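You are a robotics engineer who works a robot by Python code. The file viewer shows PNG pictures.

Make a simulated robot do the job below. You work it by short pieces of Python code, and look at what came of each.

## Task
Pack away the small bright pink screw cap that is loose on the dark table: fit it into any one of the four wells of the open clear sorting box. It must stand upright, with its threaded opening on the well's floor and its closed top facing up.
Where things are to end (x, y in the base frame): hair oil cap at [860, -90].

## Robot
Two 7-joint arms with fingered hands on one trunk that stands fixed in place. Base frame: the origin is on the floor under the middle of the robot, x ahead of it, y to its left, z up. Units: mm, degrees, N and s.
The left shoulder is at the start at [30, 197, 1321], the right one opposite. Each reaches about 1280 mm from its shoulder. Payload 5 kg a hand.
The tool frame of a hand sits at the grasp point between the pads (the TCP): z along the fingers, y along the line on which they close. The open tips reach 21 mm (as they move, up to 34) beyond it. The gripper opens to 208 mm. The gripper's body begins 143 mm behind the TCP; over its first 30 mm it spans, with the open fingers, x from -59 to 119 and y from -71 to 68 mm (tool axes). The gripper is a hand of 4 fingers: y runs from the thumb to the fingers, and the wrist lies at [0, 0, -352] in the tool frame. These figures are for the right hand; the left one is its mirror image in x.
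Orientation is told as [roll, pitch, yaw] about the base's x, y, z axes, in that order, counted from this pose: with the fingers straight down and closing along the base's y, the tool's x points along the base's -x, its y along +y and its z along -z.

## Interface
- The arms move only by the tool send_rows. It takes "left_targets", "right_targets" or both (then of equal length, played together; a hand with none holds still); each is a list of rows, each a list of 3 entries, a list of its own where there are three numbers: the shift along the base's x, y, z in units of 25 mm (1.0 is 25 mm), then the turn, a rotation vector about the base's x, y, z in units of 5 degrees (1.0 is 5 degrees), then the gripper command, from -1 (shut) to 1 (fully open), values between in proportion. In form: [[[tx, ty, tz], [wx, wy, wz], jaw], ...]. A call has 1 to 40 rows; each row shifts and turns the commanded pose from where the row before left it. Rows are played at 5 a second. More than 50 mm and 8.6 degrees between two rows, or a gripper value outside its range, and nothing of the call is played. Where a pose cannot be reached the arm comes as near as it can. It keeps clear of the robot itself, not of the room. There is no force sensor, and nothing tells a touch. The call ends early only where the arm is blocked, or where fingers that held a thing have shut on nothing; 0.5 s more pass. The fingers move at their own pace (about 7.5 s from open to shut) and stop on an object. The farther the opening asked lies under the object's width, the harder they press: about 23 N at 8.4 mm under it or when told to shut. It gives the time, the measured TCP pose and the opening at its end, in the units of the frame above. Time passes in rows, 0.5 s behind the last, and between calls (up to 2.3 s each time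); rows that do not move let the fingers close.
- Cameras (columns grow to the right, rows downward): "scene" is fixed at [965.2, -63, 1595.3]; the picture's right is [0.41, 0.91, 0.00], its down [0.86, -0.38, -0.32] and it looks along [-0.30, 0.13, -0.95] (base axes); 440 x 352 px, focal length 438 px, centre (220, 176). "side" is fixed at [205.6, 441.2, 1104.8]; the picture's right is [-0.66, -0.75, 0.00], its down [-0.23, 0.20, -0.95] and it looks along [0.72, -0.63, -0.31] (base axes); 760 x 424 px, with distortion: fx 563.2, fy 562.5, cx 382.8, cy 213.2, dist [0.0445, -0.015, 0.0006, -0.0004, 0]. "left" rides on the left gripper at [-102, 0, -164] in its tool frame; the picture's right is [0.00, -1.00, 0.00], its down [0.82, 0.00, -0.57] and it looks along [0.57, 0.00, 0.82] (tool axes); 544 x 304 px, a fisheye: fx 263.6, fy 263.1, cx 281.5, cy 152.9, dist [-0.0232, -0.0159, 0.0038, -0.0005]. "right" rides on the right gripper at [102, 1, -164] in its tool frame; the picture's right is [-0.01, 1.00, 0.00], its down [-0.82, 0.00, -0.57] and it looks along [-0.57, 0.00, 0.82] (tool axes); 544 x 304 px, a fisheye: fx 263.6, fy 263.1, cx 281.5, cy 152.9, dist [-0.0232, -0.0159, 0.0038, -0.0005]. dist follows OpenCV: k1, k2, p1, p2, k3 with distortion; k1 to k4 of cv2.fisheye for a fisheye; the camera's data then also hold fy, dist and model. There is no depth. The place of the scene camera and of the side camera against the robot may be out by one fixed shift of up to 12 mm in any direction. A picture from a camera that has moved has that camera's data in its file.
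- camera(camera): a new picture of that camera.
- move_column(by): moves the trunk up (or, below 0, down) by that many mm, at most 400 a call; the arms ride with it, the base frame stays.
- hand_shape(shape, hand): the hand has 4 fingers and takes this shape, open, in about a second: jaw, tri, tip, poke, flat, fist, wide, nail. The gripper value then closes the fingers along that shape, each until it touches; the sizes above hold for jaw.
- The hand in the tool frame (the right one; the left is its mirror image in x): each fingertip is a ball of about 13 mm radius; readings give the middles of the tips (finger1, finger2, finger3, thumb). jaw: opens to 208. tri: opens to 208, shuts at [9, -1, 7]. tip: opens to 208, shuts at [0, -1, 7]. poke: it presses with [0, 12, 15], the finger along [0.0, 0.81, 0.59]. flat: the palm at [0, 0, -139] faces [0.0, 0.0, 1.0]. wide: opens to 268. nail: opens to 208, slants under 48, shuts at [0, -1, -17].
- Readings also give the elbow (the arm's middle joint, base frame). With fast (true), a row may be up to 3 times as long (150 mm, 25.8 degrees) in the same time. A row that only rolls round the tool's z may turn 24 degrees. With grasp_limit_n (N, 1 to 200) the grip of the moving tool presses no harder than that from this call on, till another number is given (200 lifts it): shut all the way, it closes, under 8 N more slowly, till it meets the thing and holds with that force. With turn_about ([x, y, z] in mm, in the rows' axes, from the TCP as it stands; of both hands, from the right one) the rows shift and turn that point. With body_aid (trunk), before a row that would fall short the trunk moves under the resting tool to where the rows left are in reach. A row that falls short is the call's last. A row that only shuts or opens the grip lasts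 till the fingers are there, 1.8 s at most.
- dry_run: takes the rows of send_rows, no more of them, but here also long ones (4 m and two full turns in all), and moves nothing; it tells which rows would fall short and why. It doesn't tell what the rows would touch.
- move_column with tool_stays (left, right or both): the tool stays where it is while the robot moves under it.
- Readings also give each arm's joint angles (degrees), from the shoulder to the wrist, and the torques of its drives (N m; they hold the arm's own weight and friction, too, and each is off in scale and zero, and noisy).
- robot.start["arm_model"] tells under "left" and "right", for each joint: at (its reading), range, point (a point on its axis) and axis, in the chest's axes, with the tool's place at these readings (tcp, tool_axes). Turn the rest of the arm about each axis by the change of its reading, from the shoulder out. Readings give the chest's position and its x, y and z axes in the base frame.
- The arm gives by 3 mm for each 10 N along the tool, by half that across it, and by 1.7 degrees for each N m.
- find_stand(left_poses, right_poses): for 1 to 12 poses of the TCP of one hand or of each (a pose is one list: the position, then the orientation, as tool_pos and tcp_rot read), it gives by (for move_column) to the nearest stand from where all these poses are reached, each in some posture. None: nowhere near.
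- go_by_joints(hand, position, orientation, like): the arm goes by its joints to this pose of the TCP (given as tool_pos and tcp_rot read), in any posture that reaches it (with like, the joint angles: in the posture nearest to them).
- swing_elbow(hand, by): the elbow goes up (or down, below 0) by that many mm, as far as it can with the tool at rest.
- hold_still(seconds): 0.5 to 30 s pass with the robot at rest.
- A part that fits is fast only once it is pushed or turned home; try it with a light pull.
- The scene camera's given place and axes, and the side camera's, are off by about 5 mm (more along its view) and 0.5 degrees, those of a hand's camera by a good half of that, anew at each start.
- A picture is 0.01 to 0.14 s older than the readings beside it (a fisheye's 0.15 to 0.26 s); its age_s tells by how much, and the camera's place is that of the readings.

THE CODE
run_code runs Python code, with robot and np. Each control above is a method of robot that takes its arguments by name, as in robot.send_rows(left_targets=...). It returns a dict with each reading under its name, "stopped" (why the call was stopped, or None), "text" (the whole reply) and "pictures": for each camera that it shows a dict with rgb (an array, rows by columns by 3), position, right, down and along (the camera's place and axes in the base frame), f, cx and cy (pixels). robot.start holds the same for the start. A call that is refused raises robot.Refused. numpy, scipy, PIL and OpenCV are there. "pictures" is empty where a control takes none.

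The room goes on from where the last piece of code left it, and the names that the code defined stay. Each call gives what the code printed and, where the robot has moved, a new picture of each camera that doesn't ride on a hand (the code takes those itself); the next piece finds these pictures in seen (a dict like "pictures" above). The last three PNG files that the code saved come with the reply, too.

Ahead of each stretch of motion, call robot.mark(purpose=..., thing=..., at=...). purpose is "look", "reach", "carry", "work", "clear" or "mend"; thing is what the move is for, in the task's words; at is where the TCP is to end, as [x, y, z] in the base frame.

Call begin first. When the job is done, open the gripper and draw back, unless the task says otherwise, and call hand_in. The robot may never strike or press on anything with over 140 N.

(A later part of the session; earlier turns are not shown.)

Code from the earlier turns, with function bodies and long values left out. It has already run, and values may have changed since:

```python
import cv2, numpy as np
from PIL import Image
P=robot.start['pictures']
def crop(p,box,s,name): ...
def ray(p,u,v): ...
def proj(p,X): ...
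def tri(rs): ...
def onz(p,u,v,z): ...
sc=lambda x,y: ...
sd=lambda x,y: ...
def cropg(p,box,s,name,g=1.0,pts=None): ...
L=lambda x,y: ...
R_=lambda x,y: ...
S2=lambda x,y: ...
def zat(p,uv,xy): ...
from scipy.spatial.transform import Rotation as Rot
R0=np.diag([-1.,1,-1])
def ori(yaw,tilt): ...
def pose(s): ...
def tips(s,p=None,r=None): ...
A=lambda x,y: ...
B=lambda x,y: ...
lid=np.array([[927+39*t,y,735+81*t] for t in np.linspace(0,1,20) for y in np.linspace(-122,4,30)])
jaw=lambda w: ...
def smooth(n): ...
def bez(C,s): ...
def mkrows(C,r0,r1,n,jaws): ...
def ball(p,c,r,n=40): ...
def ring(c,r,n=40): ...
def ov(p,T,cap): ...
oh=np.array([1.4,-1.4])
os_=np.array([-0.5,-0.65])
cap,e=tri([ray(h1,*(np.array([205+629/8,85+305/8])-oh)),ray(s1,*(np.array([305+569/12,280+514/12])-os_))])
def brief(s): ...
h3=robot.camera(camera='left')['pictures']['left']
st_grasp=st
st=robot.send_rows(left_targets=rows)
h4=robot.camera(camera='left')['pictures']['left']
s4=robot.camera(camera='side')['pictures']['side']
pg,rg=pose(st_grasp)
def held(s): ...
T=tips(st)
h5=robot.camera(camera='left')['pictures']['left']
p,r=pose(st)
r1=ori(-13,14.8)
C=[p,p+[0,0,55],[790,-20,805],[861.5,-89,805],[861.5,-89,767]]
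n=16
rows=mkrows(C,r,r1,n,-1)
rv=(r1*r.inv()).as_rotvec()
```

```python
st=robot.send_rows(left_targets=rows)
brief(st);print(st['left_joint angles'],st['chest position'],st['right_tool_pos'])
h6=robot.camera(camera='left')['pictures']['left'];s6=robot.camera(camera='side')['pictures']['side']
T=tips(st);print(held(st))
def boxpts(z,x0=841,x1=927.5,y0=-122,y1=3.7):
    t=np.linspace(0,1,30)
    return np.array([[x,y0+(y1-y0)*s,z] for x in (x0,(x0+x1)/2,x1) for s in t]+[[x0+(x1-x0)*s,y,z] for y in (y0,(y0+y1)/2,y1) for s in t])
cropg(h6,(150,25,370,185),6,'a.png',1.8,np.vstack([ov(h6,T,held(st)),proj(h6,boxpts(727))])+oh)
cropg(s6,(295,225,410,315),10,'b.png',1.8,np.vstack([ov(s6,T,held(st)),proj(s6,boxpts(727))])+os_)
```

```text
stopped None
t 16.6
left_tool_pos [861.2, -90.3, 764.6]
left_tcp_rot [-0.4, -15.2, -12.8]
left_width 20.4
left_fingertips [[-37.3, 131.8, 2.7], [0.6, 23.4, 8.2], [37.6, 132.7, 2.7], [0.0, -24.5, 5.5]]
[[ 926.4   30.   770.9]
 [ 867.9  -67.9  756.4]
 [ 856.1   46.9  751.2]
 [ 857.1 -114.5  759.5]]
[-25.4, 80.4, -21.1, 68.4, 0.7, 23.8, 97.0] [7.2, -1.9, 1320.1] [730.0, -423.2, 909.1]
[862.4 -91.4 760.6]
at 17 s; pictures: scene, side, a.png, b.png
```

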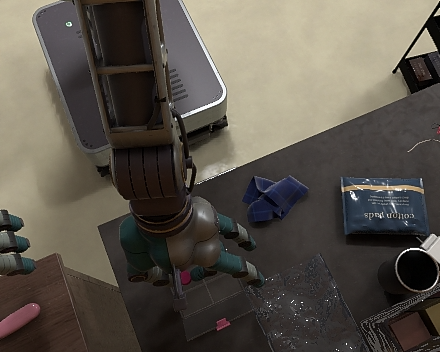

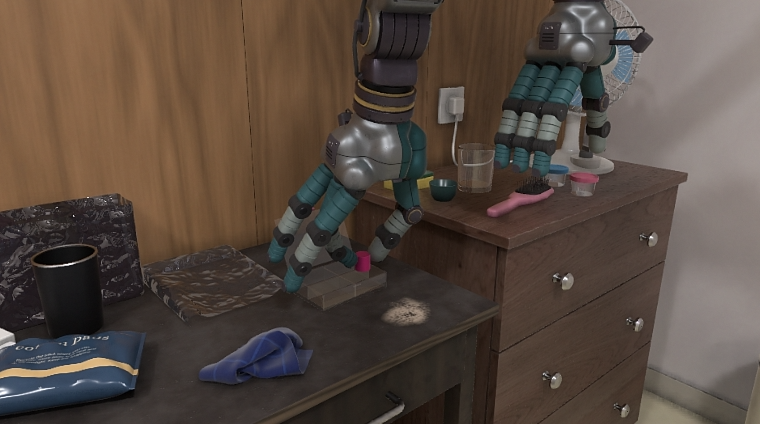

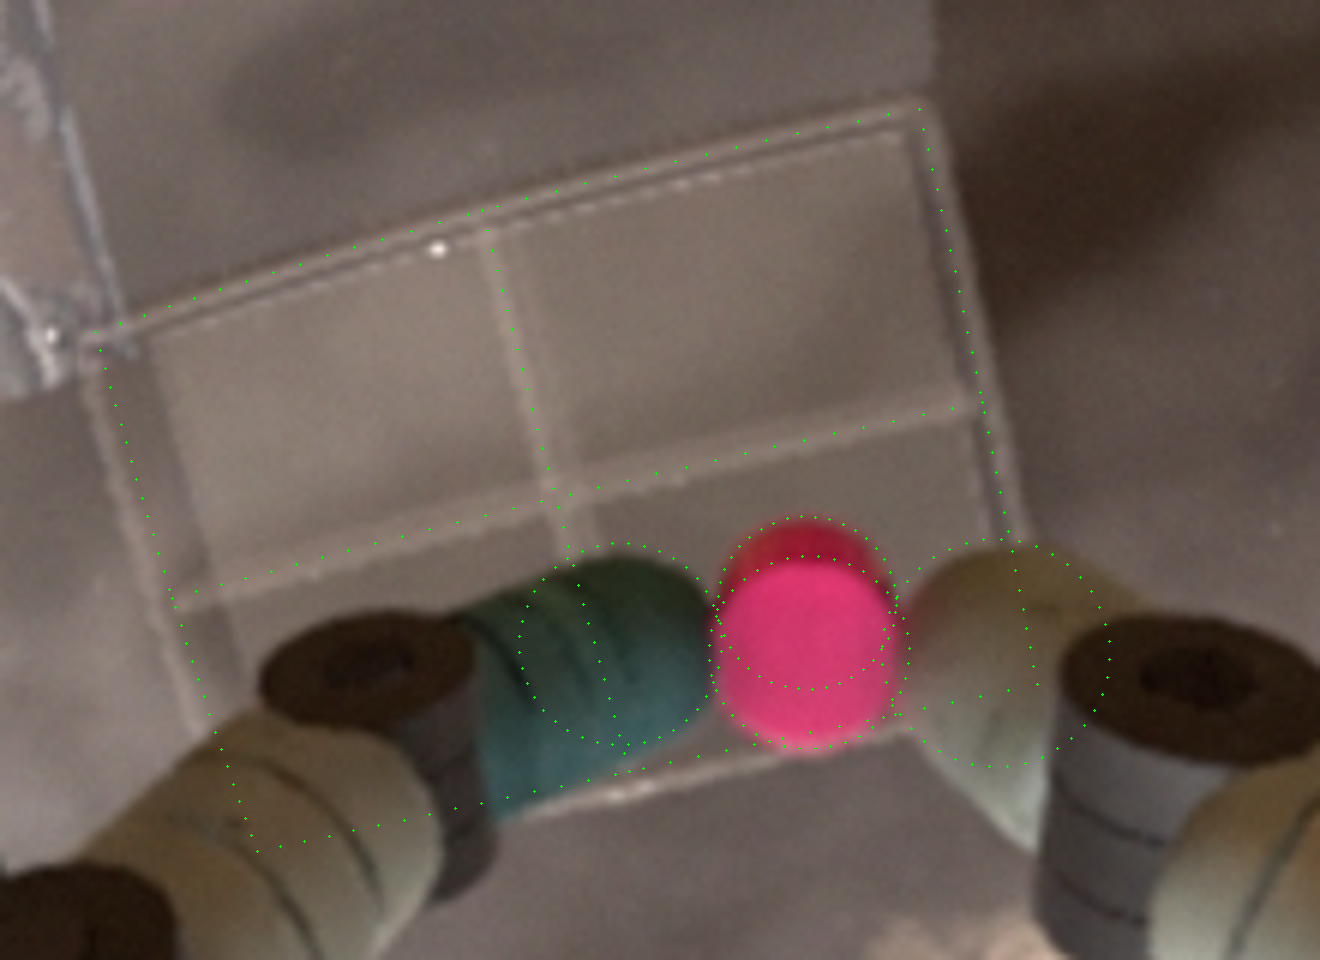

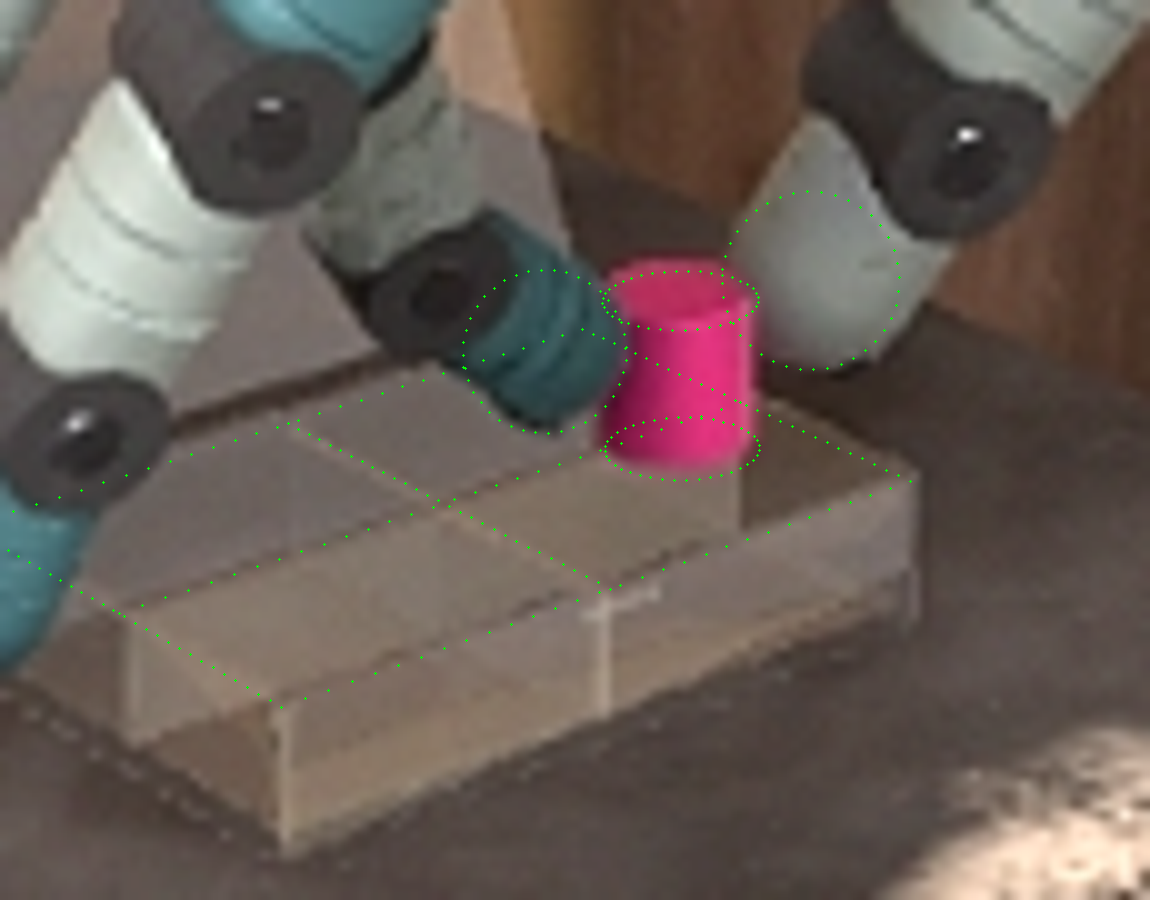

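```python
p,r=pose(st)
rows=mkrows([p,p+[0,0.8,-18.5]],r,r,6,-1)
st=robot.send_rows(left_targets=rows)
brief(st)
h7=robot.camera(camera='left')['pictures']['left'];s7=robot.camera(camera='side')['pictures']['side']
T=tips(st);print(held(st))
cropg(h7,(150,25,370,185),6,'a.png',1.8,np.vstack([ov(h7,T,held(st)),proj(h7,boxpts(727))])+oh)
cropg(s7,(295,225,410,315),10,'b.png',1.8,np.vstack([ov(s7,T,held(st)),proj(s7,boxpts(727)),proj(s7,ring([862.5,-90.6,703.5],12.6))])+os_)
```

```text
stopped None
t 18.3
left_tool_pos [861.4, -92.6, 747.2]
left_tcp_rot [-0.3, -15.2, -12.9]
left_width 20.4
left_fingertips [[-37.3, 131.8, 2.7], [0.6, 23.4, 8.2], [37.6, 132.7, 2.7], [0.0, -24.5, 5.5]]
[[ 926.8   27.6  753.7]
 [ 868.2  -70.2  739. ]
 [ 856.5   44.6  734.1]
 [ 857.3 -116.8  742. ]]
[862.6 -93.7 743.2]
at 18 s; pictures: scene, side, a.png, b.png
```

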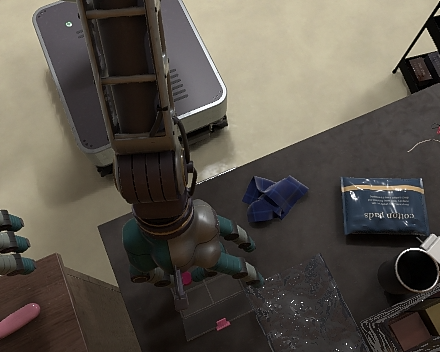

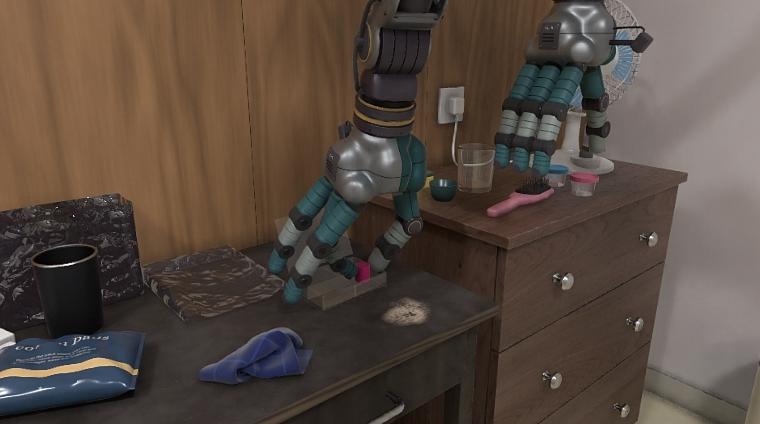

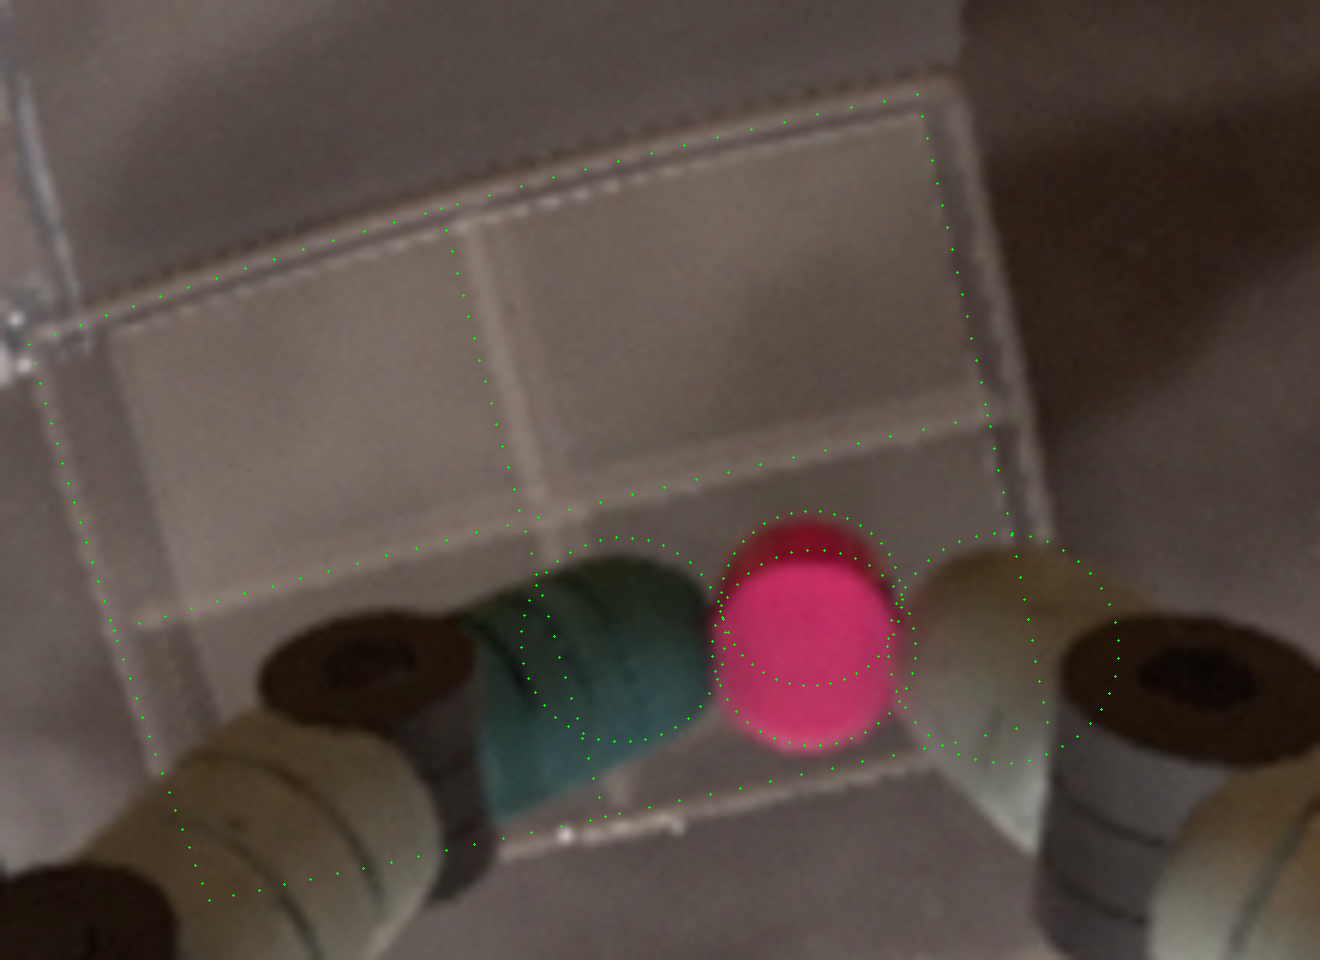

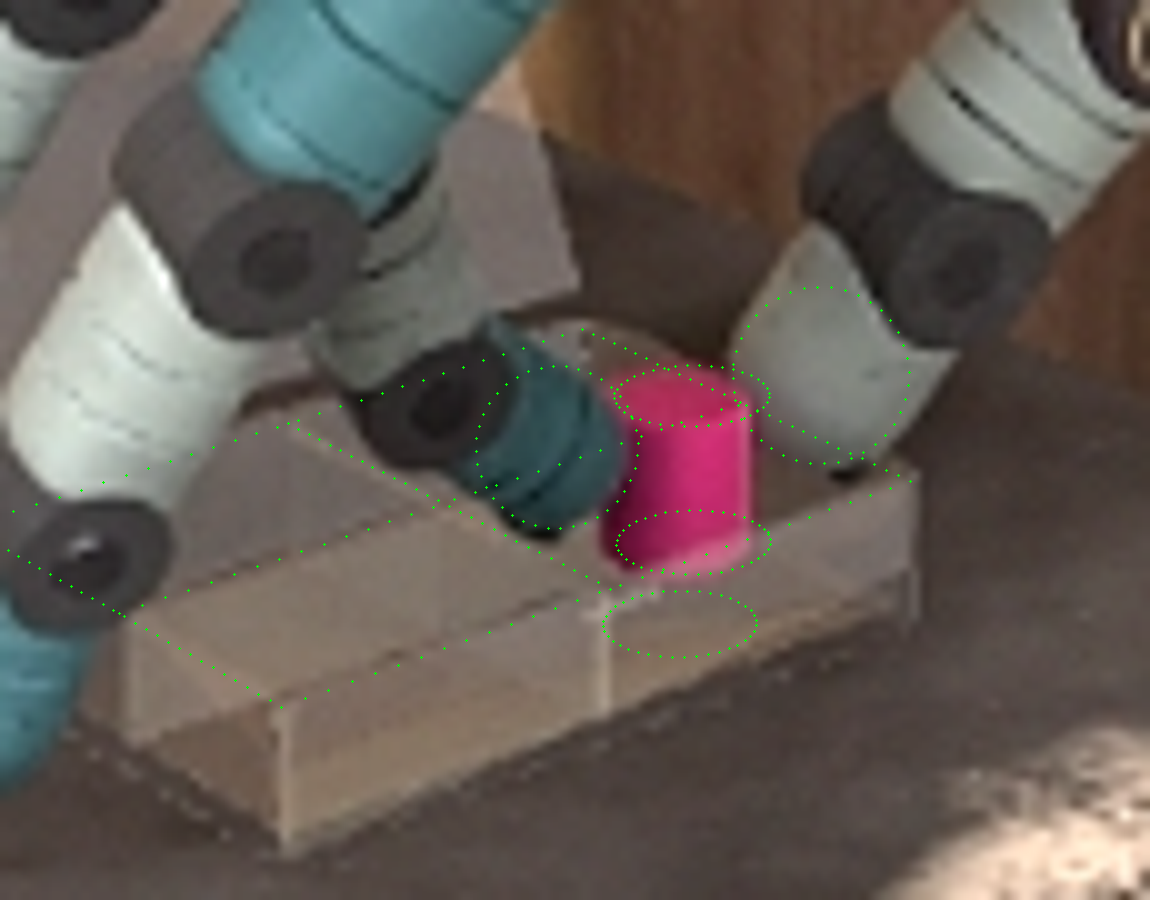

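```python
robot.mark(purpose="clear",thing="small bright pink screw cap",at=[861,-89,747])
rows=[[[0,1.0/25,0],[0,0,0],jaw(28)],[[0,0,0],[0,0,0],jaw(28)],[[0,0,0],[0,0,0],jaw(28)]]
st=robot.send_rows(left_targets=rows)
brief(st)
```

```text
stopped None
t 20.1
left_tool_pos [862.0, -88.0, 747.7]
left_tcp_rot [-0.2, -15.4, -12.8]
left_width 29.7
left_fingertips [[-37.3, 131.8, 2.7], [0.3, 25.8, 8.2], [37.6, 132.7, 2.7], [-0.4, -28.6, 4.6]]
[[ 927.1   32.4  754.6]
 [ 869.6  -63.3  739.6]
 [ 856.9   49.2  734.7]
 [ 857.2 -116.3  743.5]]
at 20 s; pictures: scene, side
```

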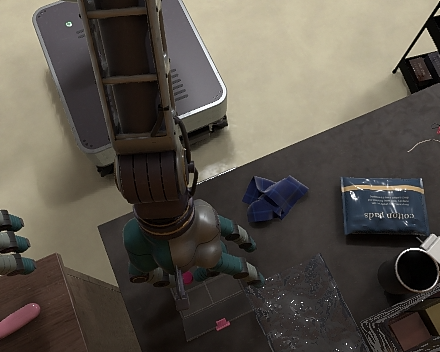

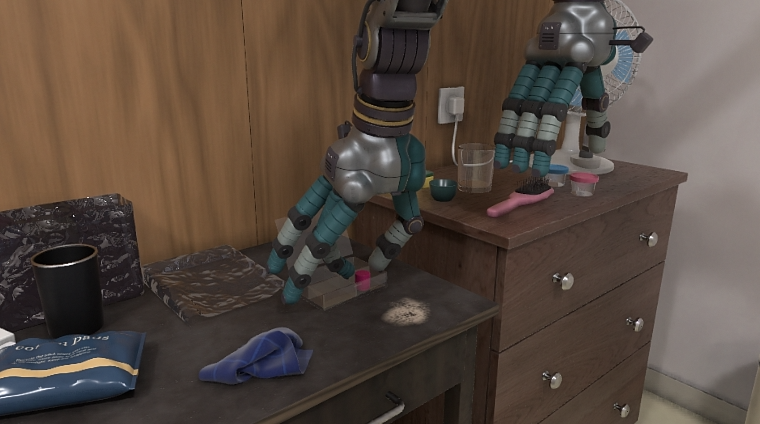

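```python
h8=robot.camera(camera='left')['pictures']['left'];s8=robot.camera(camera='side')['pictures']['side']
goal=np.vstack([ring([862.5,-90,703.5],12.6),ring([862.5,-90,729.5],12.6)])
cropg(h8,(150,25,370,185),6,'a.png',1.8,np.vstack([proj(h8,goal),proj(h8,boxpts(727))])+oh)
cropg(s8,(295,225,410,315),10,'b.png',1.8,np.vstack([proj(s8,boxpts(727)),proj(s8,goal)])+os_)
```

```text
at 20 s; pictures: a.png, b.png
```

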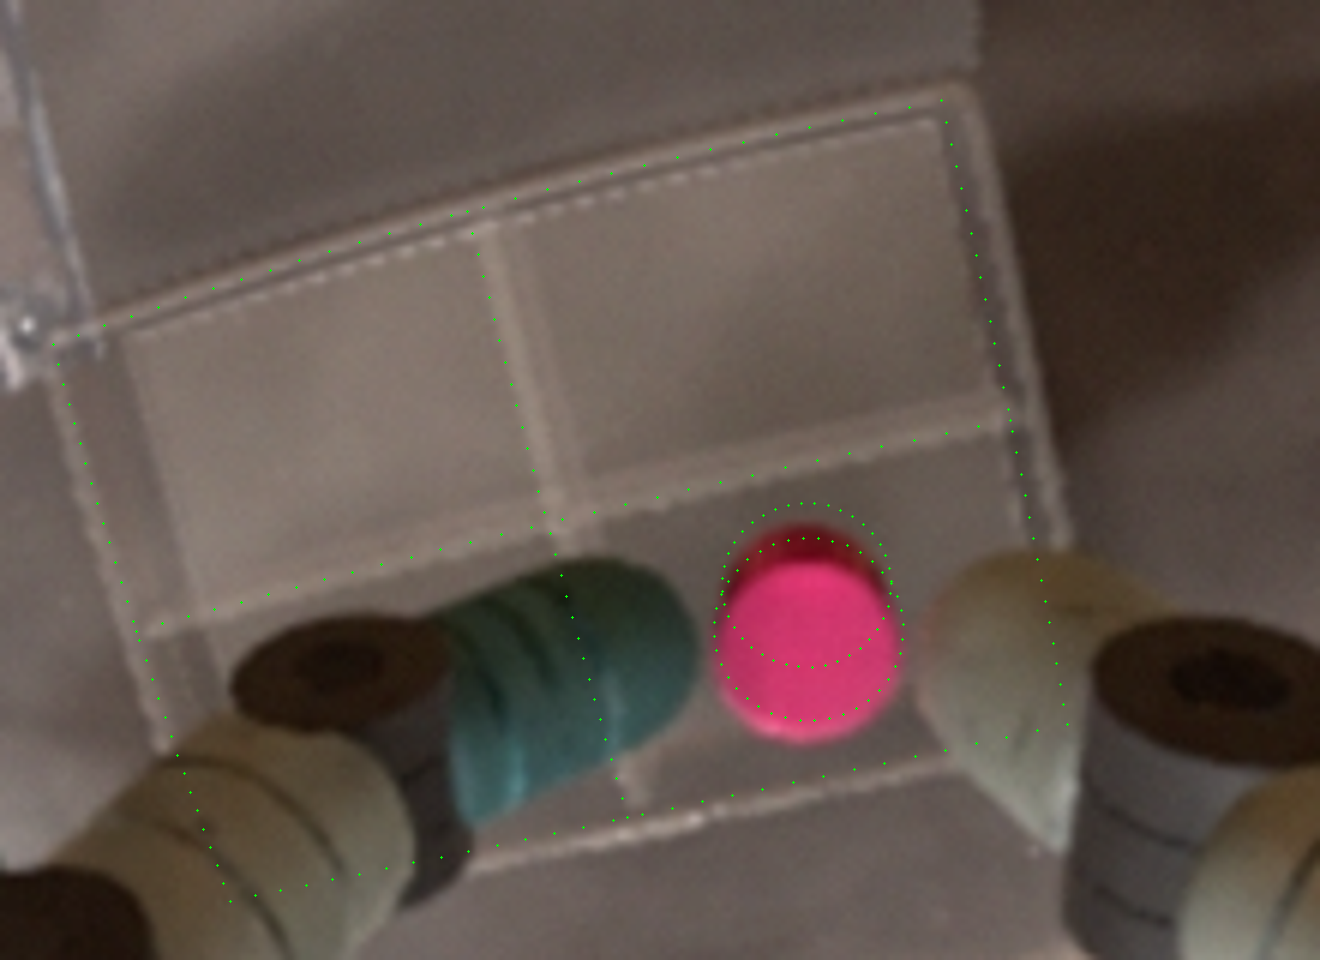

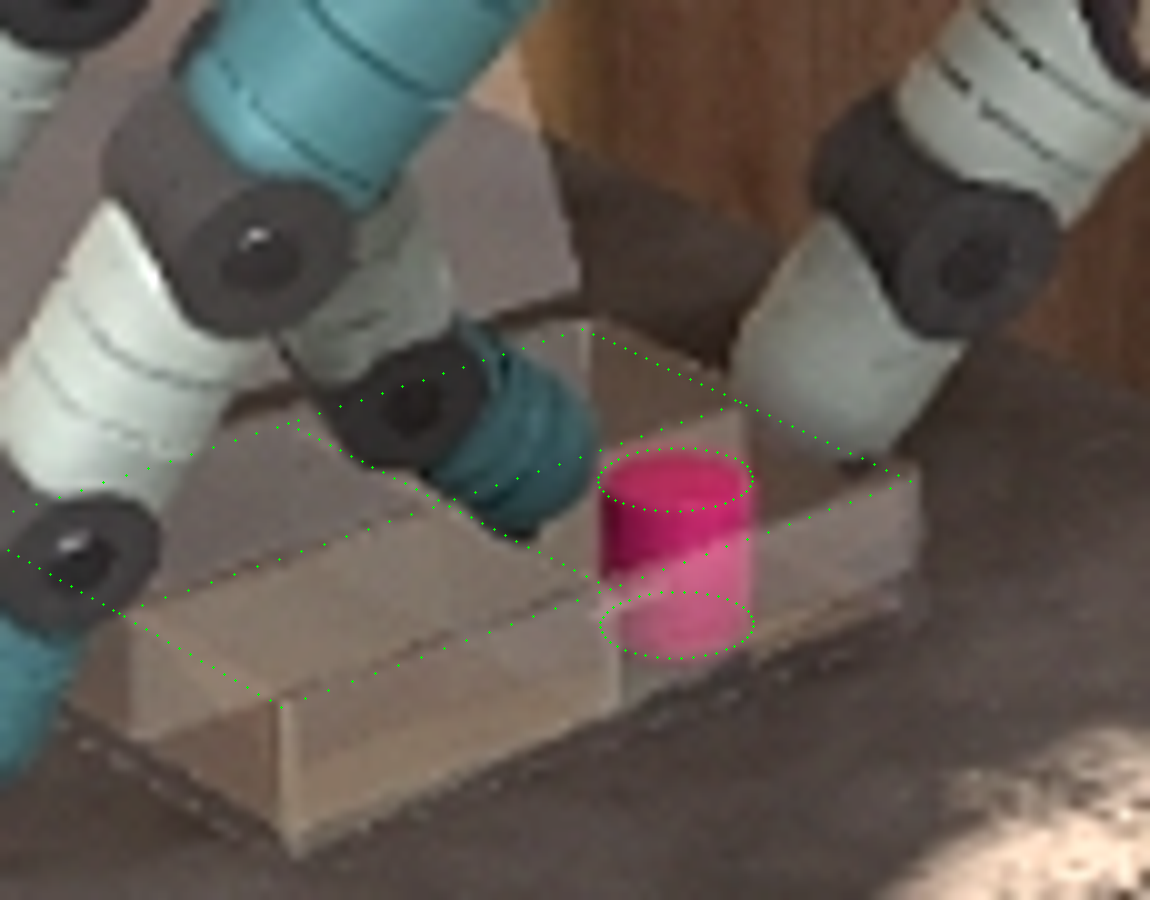

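```python
p,r=pose(st)
end=np.array([775,-20,885.])
robot.mark(purpose="clear",thing="small bright pink screw cap",at=end.tolist())
n=14
rows=mkrows([p,p+[0,0,60],p+[-15,10,110],end],r,r,n,[jaw(28+max(0,i-3)*6) for i in range(n)])
d=robot.dry_run(left_targets=rows);print(d['text'])
st=robot.send_rows(left_targets=rows);brief(st)
s9=robot.camera(camera='side')['pictures']['side'];c9=robot.camera(camera='scene')['pictures']['scene']
cropg(s9,(270,200,410,320),8,'a.png',1.8)
Image.fromarray(np.hstack([cropg(c,(155,165,320,345),4,None,2) for c in (P['scene'],c9)])).save('b.png')
a=np.asarray(c9['rgb']).astype(int);m=(a[...,0]-a[...,1]>70);m[:265]=0;m[295:]=0;m[:,:170]=0;m[:,205:]=0
v,u=np.nonzero(m)
if len(u): print(len(u),onz(c9,u.mean()+.5,v.mean()+.5,731.5))
```

```text
every row is in reach
left fingertips at the last pose, as now bent (base frame): [[839.0, 100.0, 891.0], [782.0, 5.0, 876.0], [770.0, 116.0, 871.0], [769.0, -49.0, 879.0]]
stopped None
t 23.4
left_tool_pos [773.3, -19.9, 883.8]
left_tcp_rot [-0.2, -15.1, -12.9]
left_width 86.2
left_fingertips [[-37.1, 163.8, -19.4], [-0.1, 55.9, 9.1], [37.2, 164.3, -19.3], [-0.5, -58.9, 5.6]]
[[840.  132.9 911.6]
 [788.2  34.  874.9]
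 [770.2 149.4 892.2]
 [762.  -77.8 878.7]]
127 [858.4 -87.3 731.5]
at 23 s; pictures: scene, side, a.png, b.png
```

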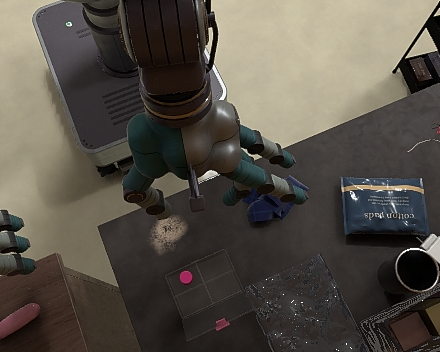

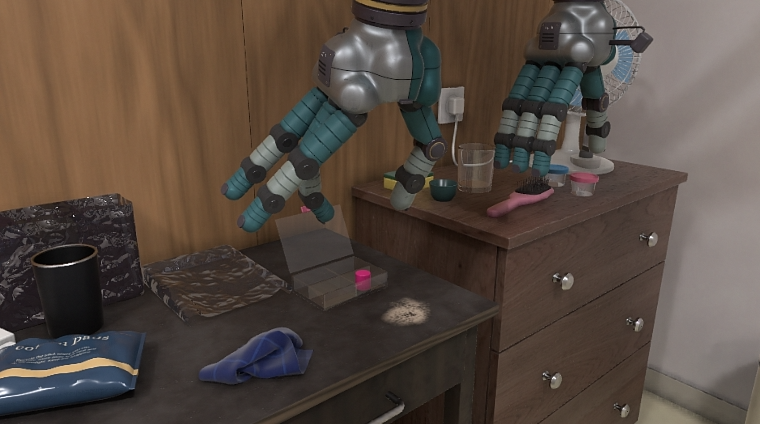

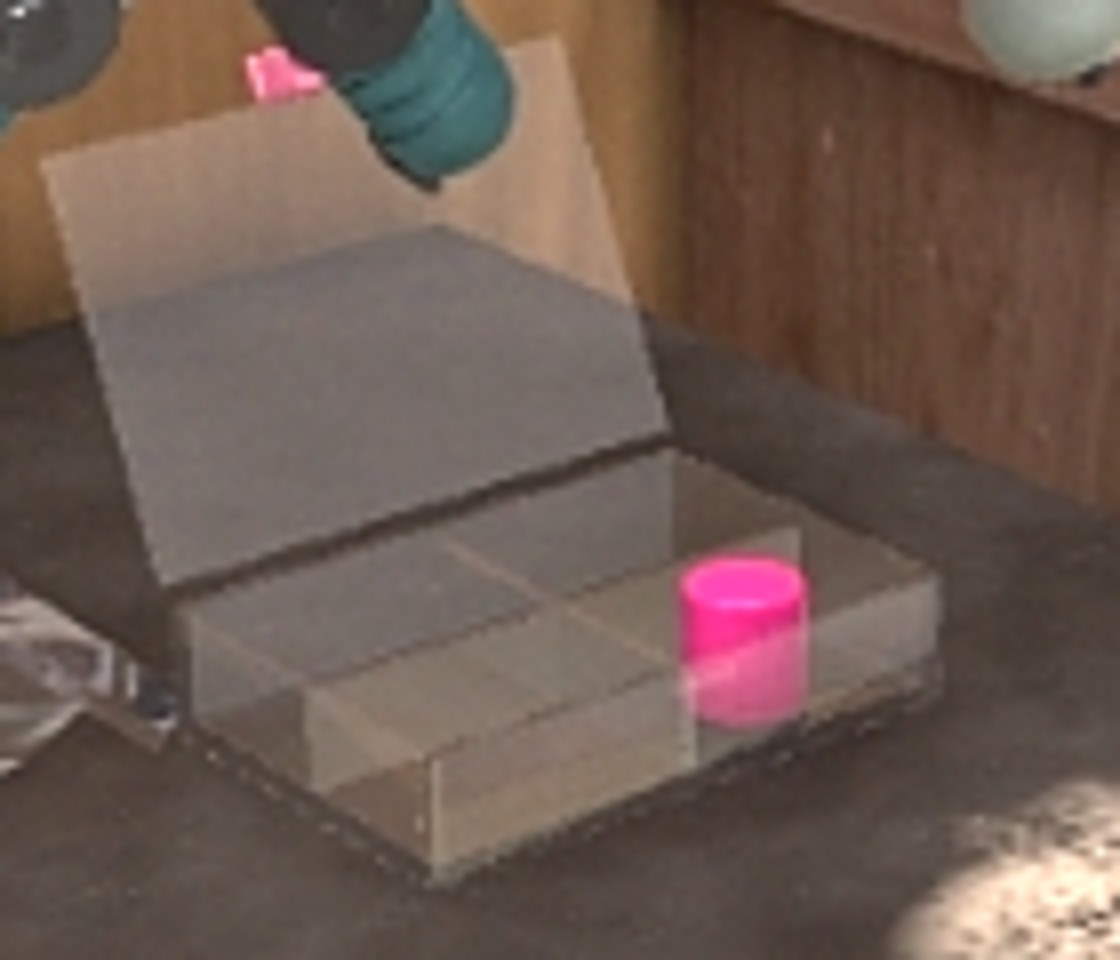

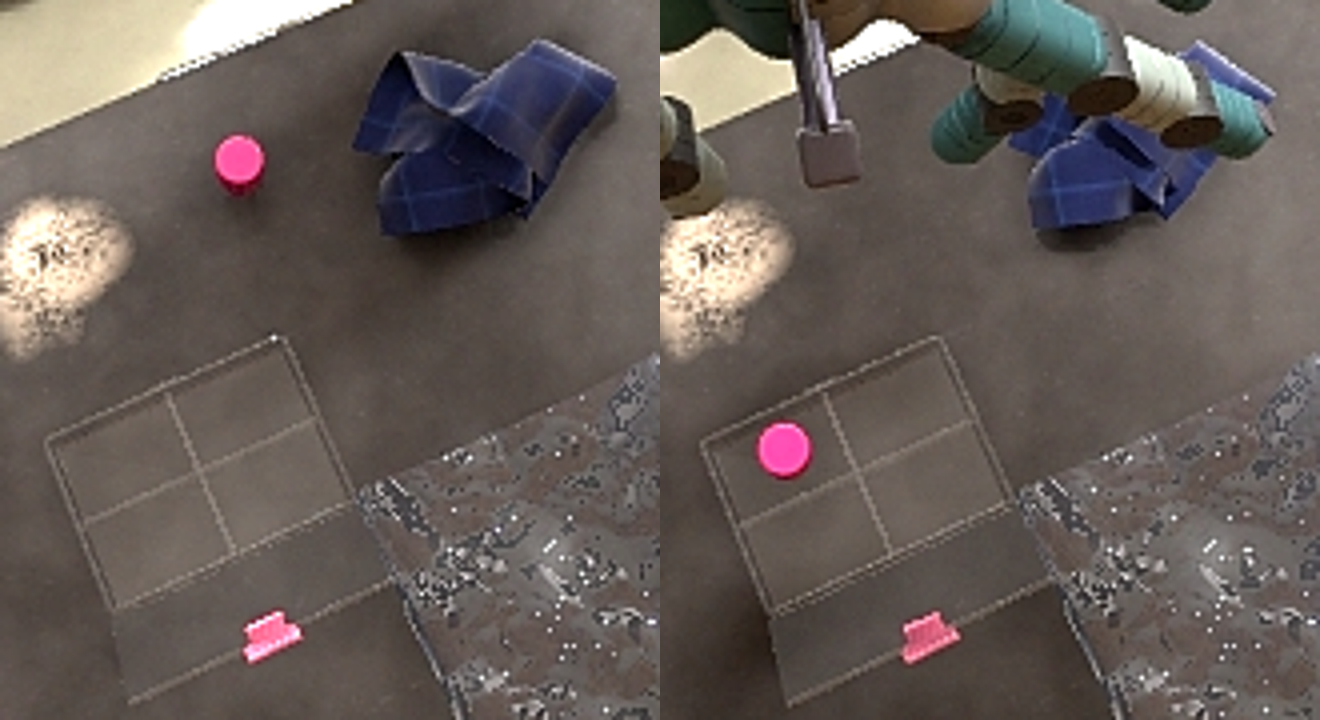

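Request:
hand_in()

```text
Handed in.
```

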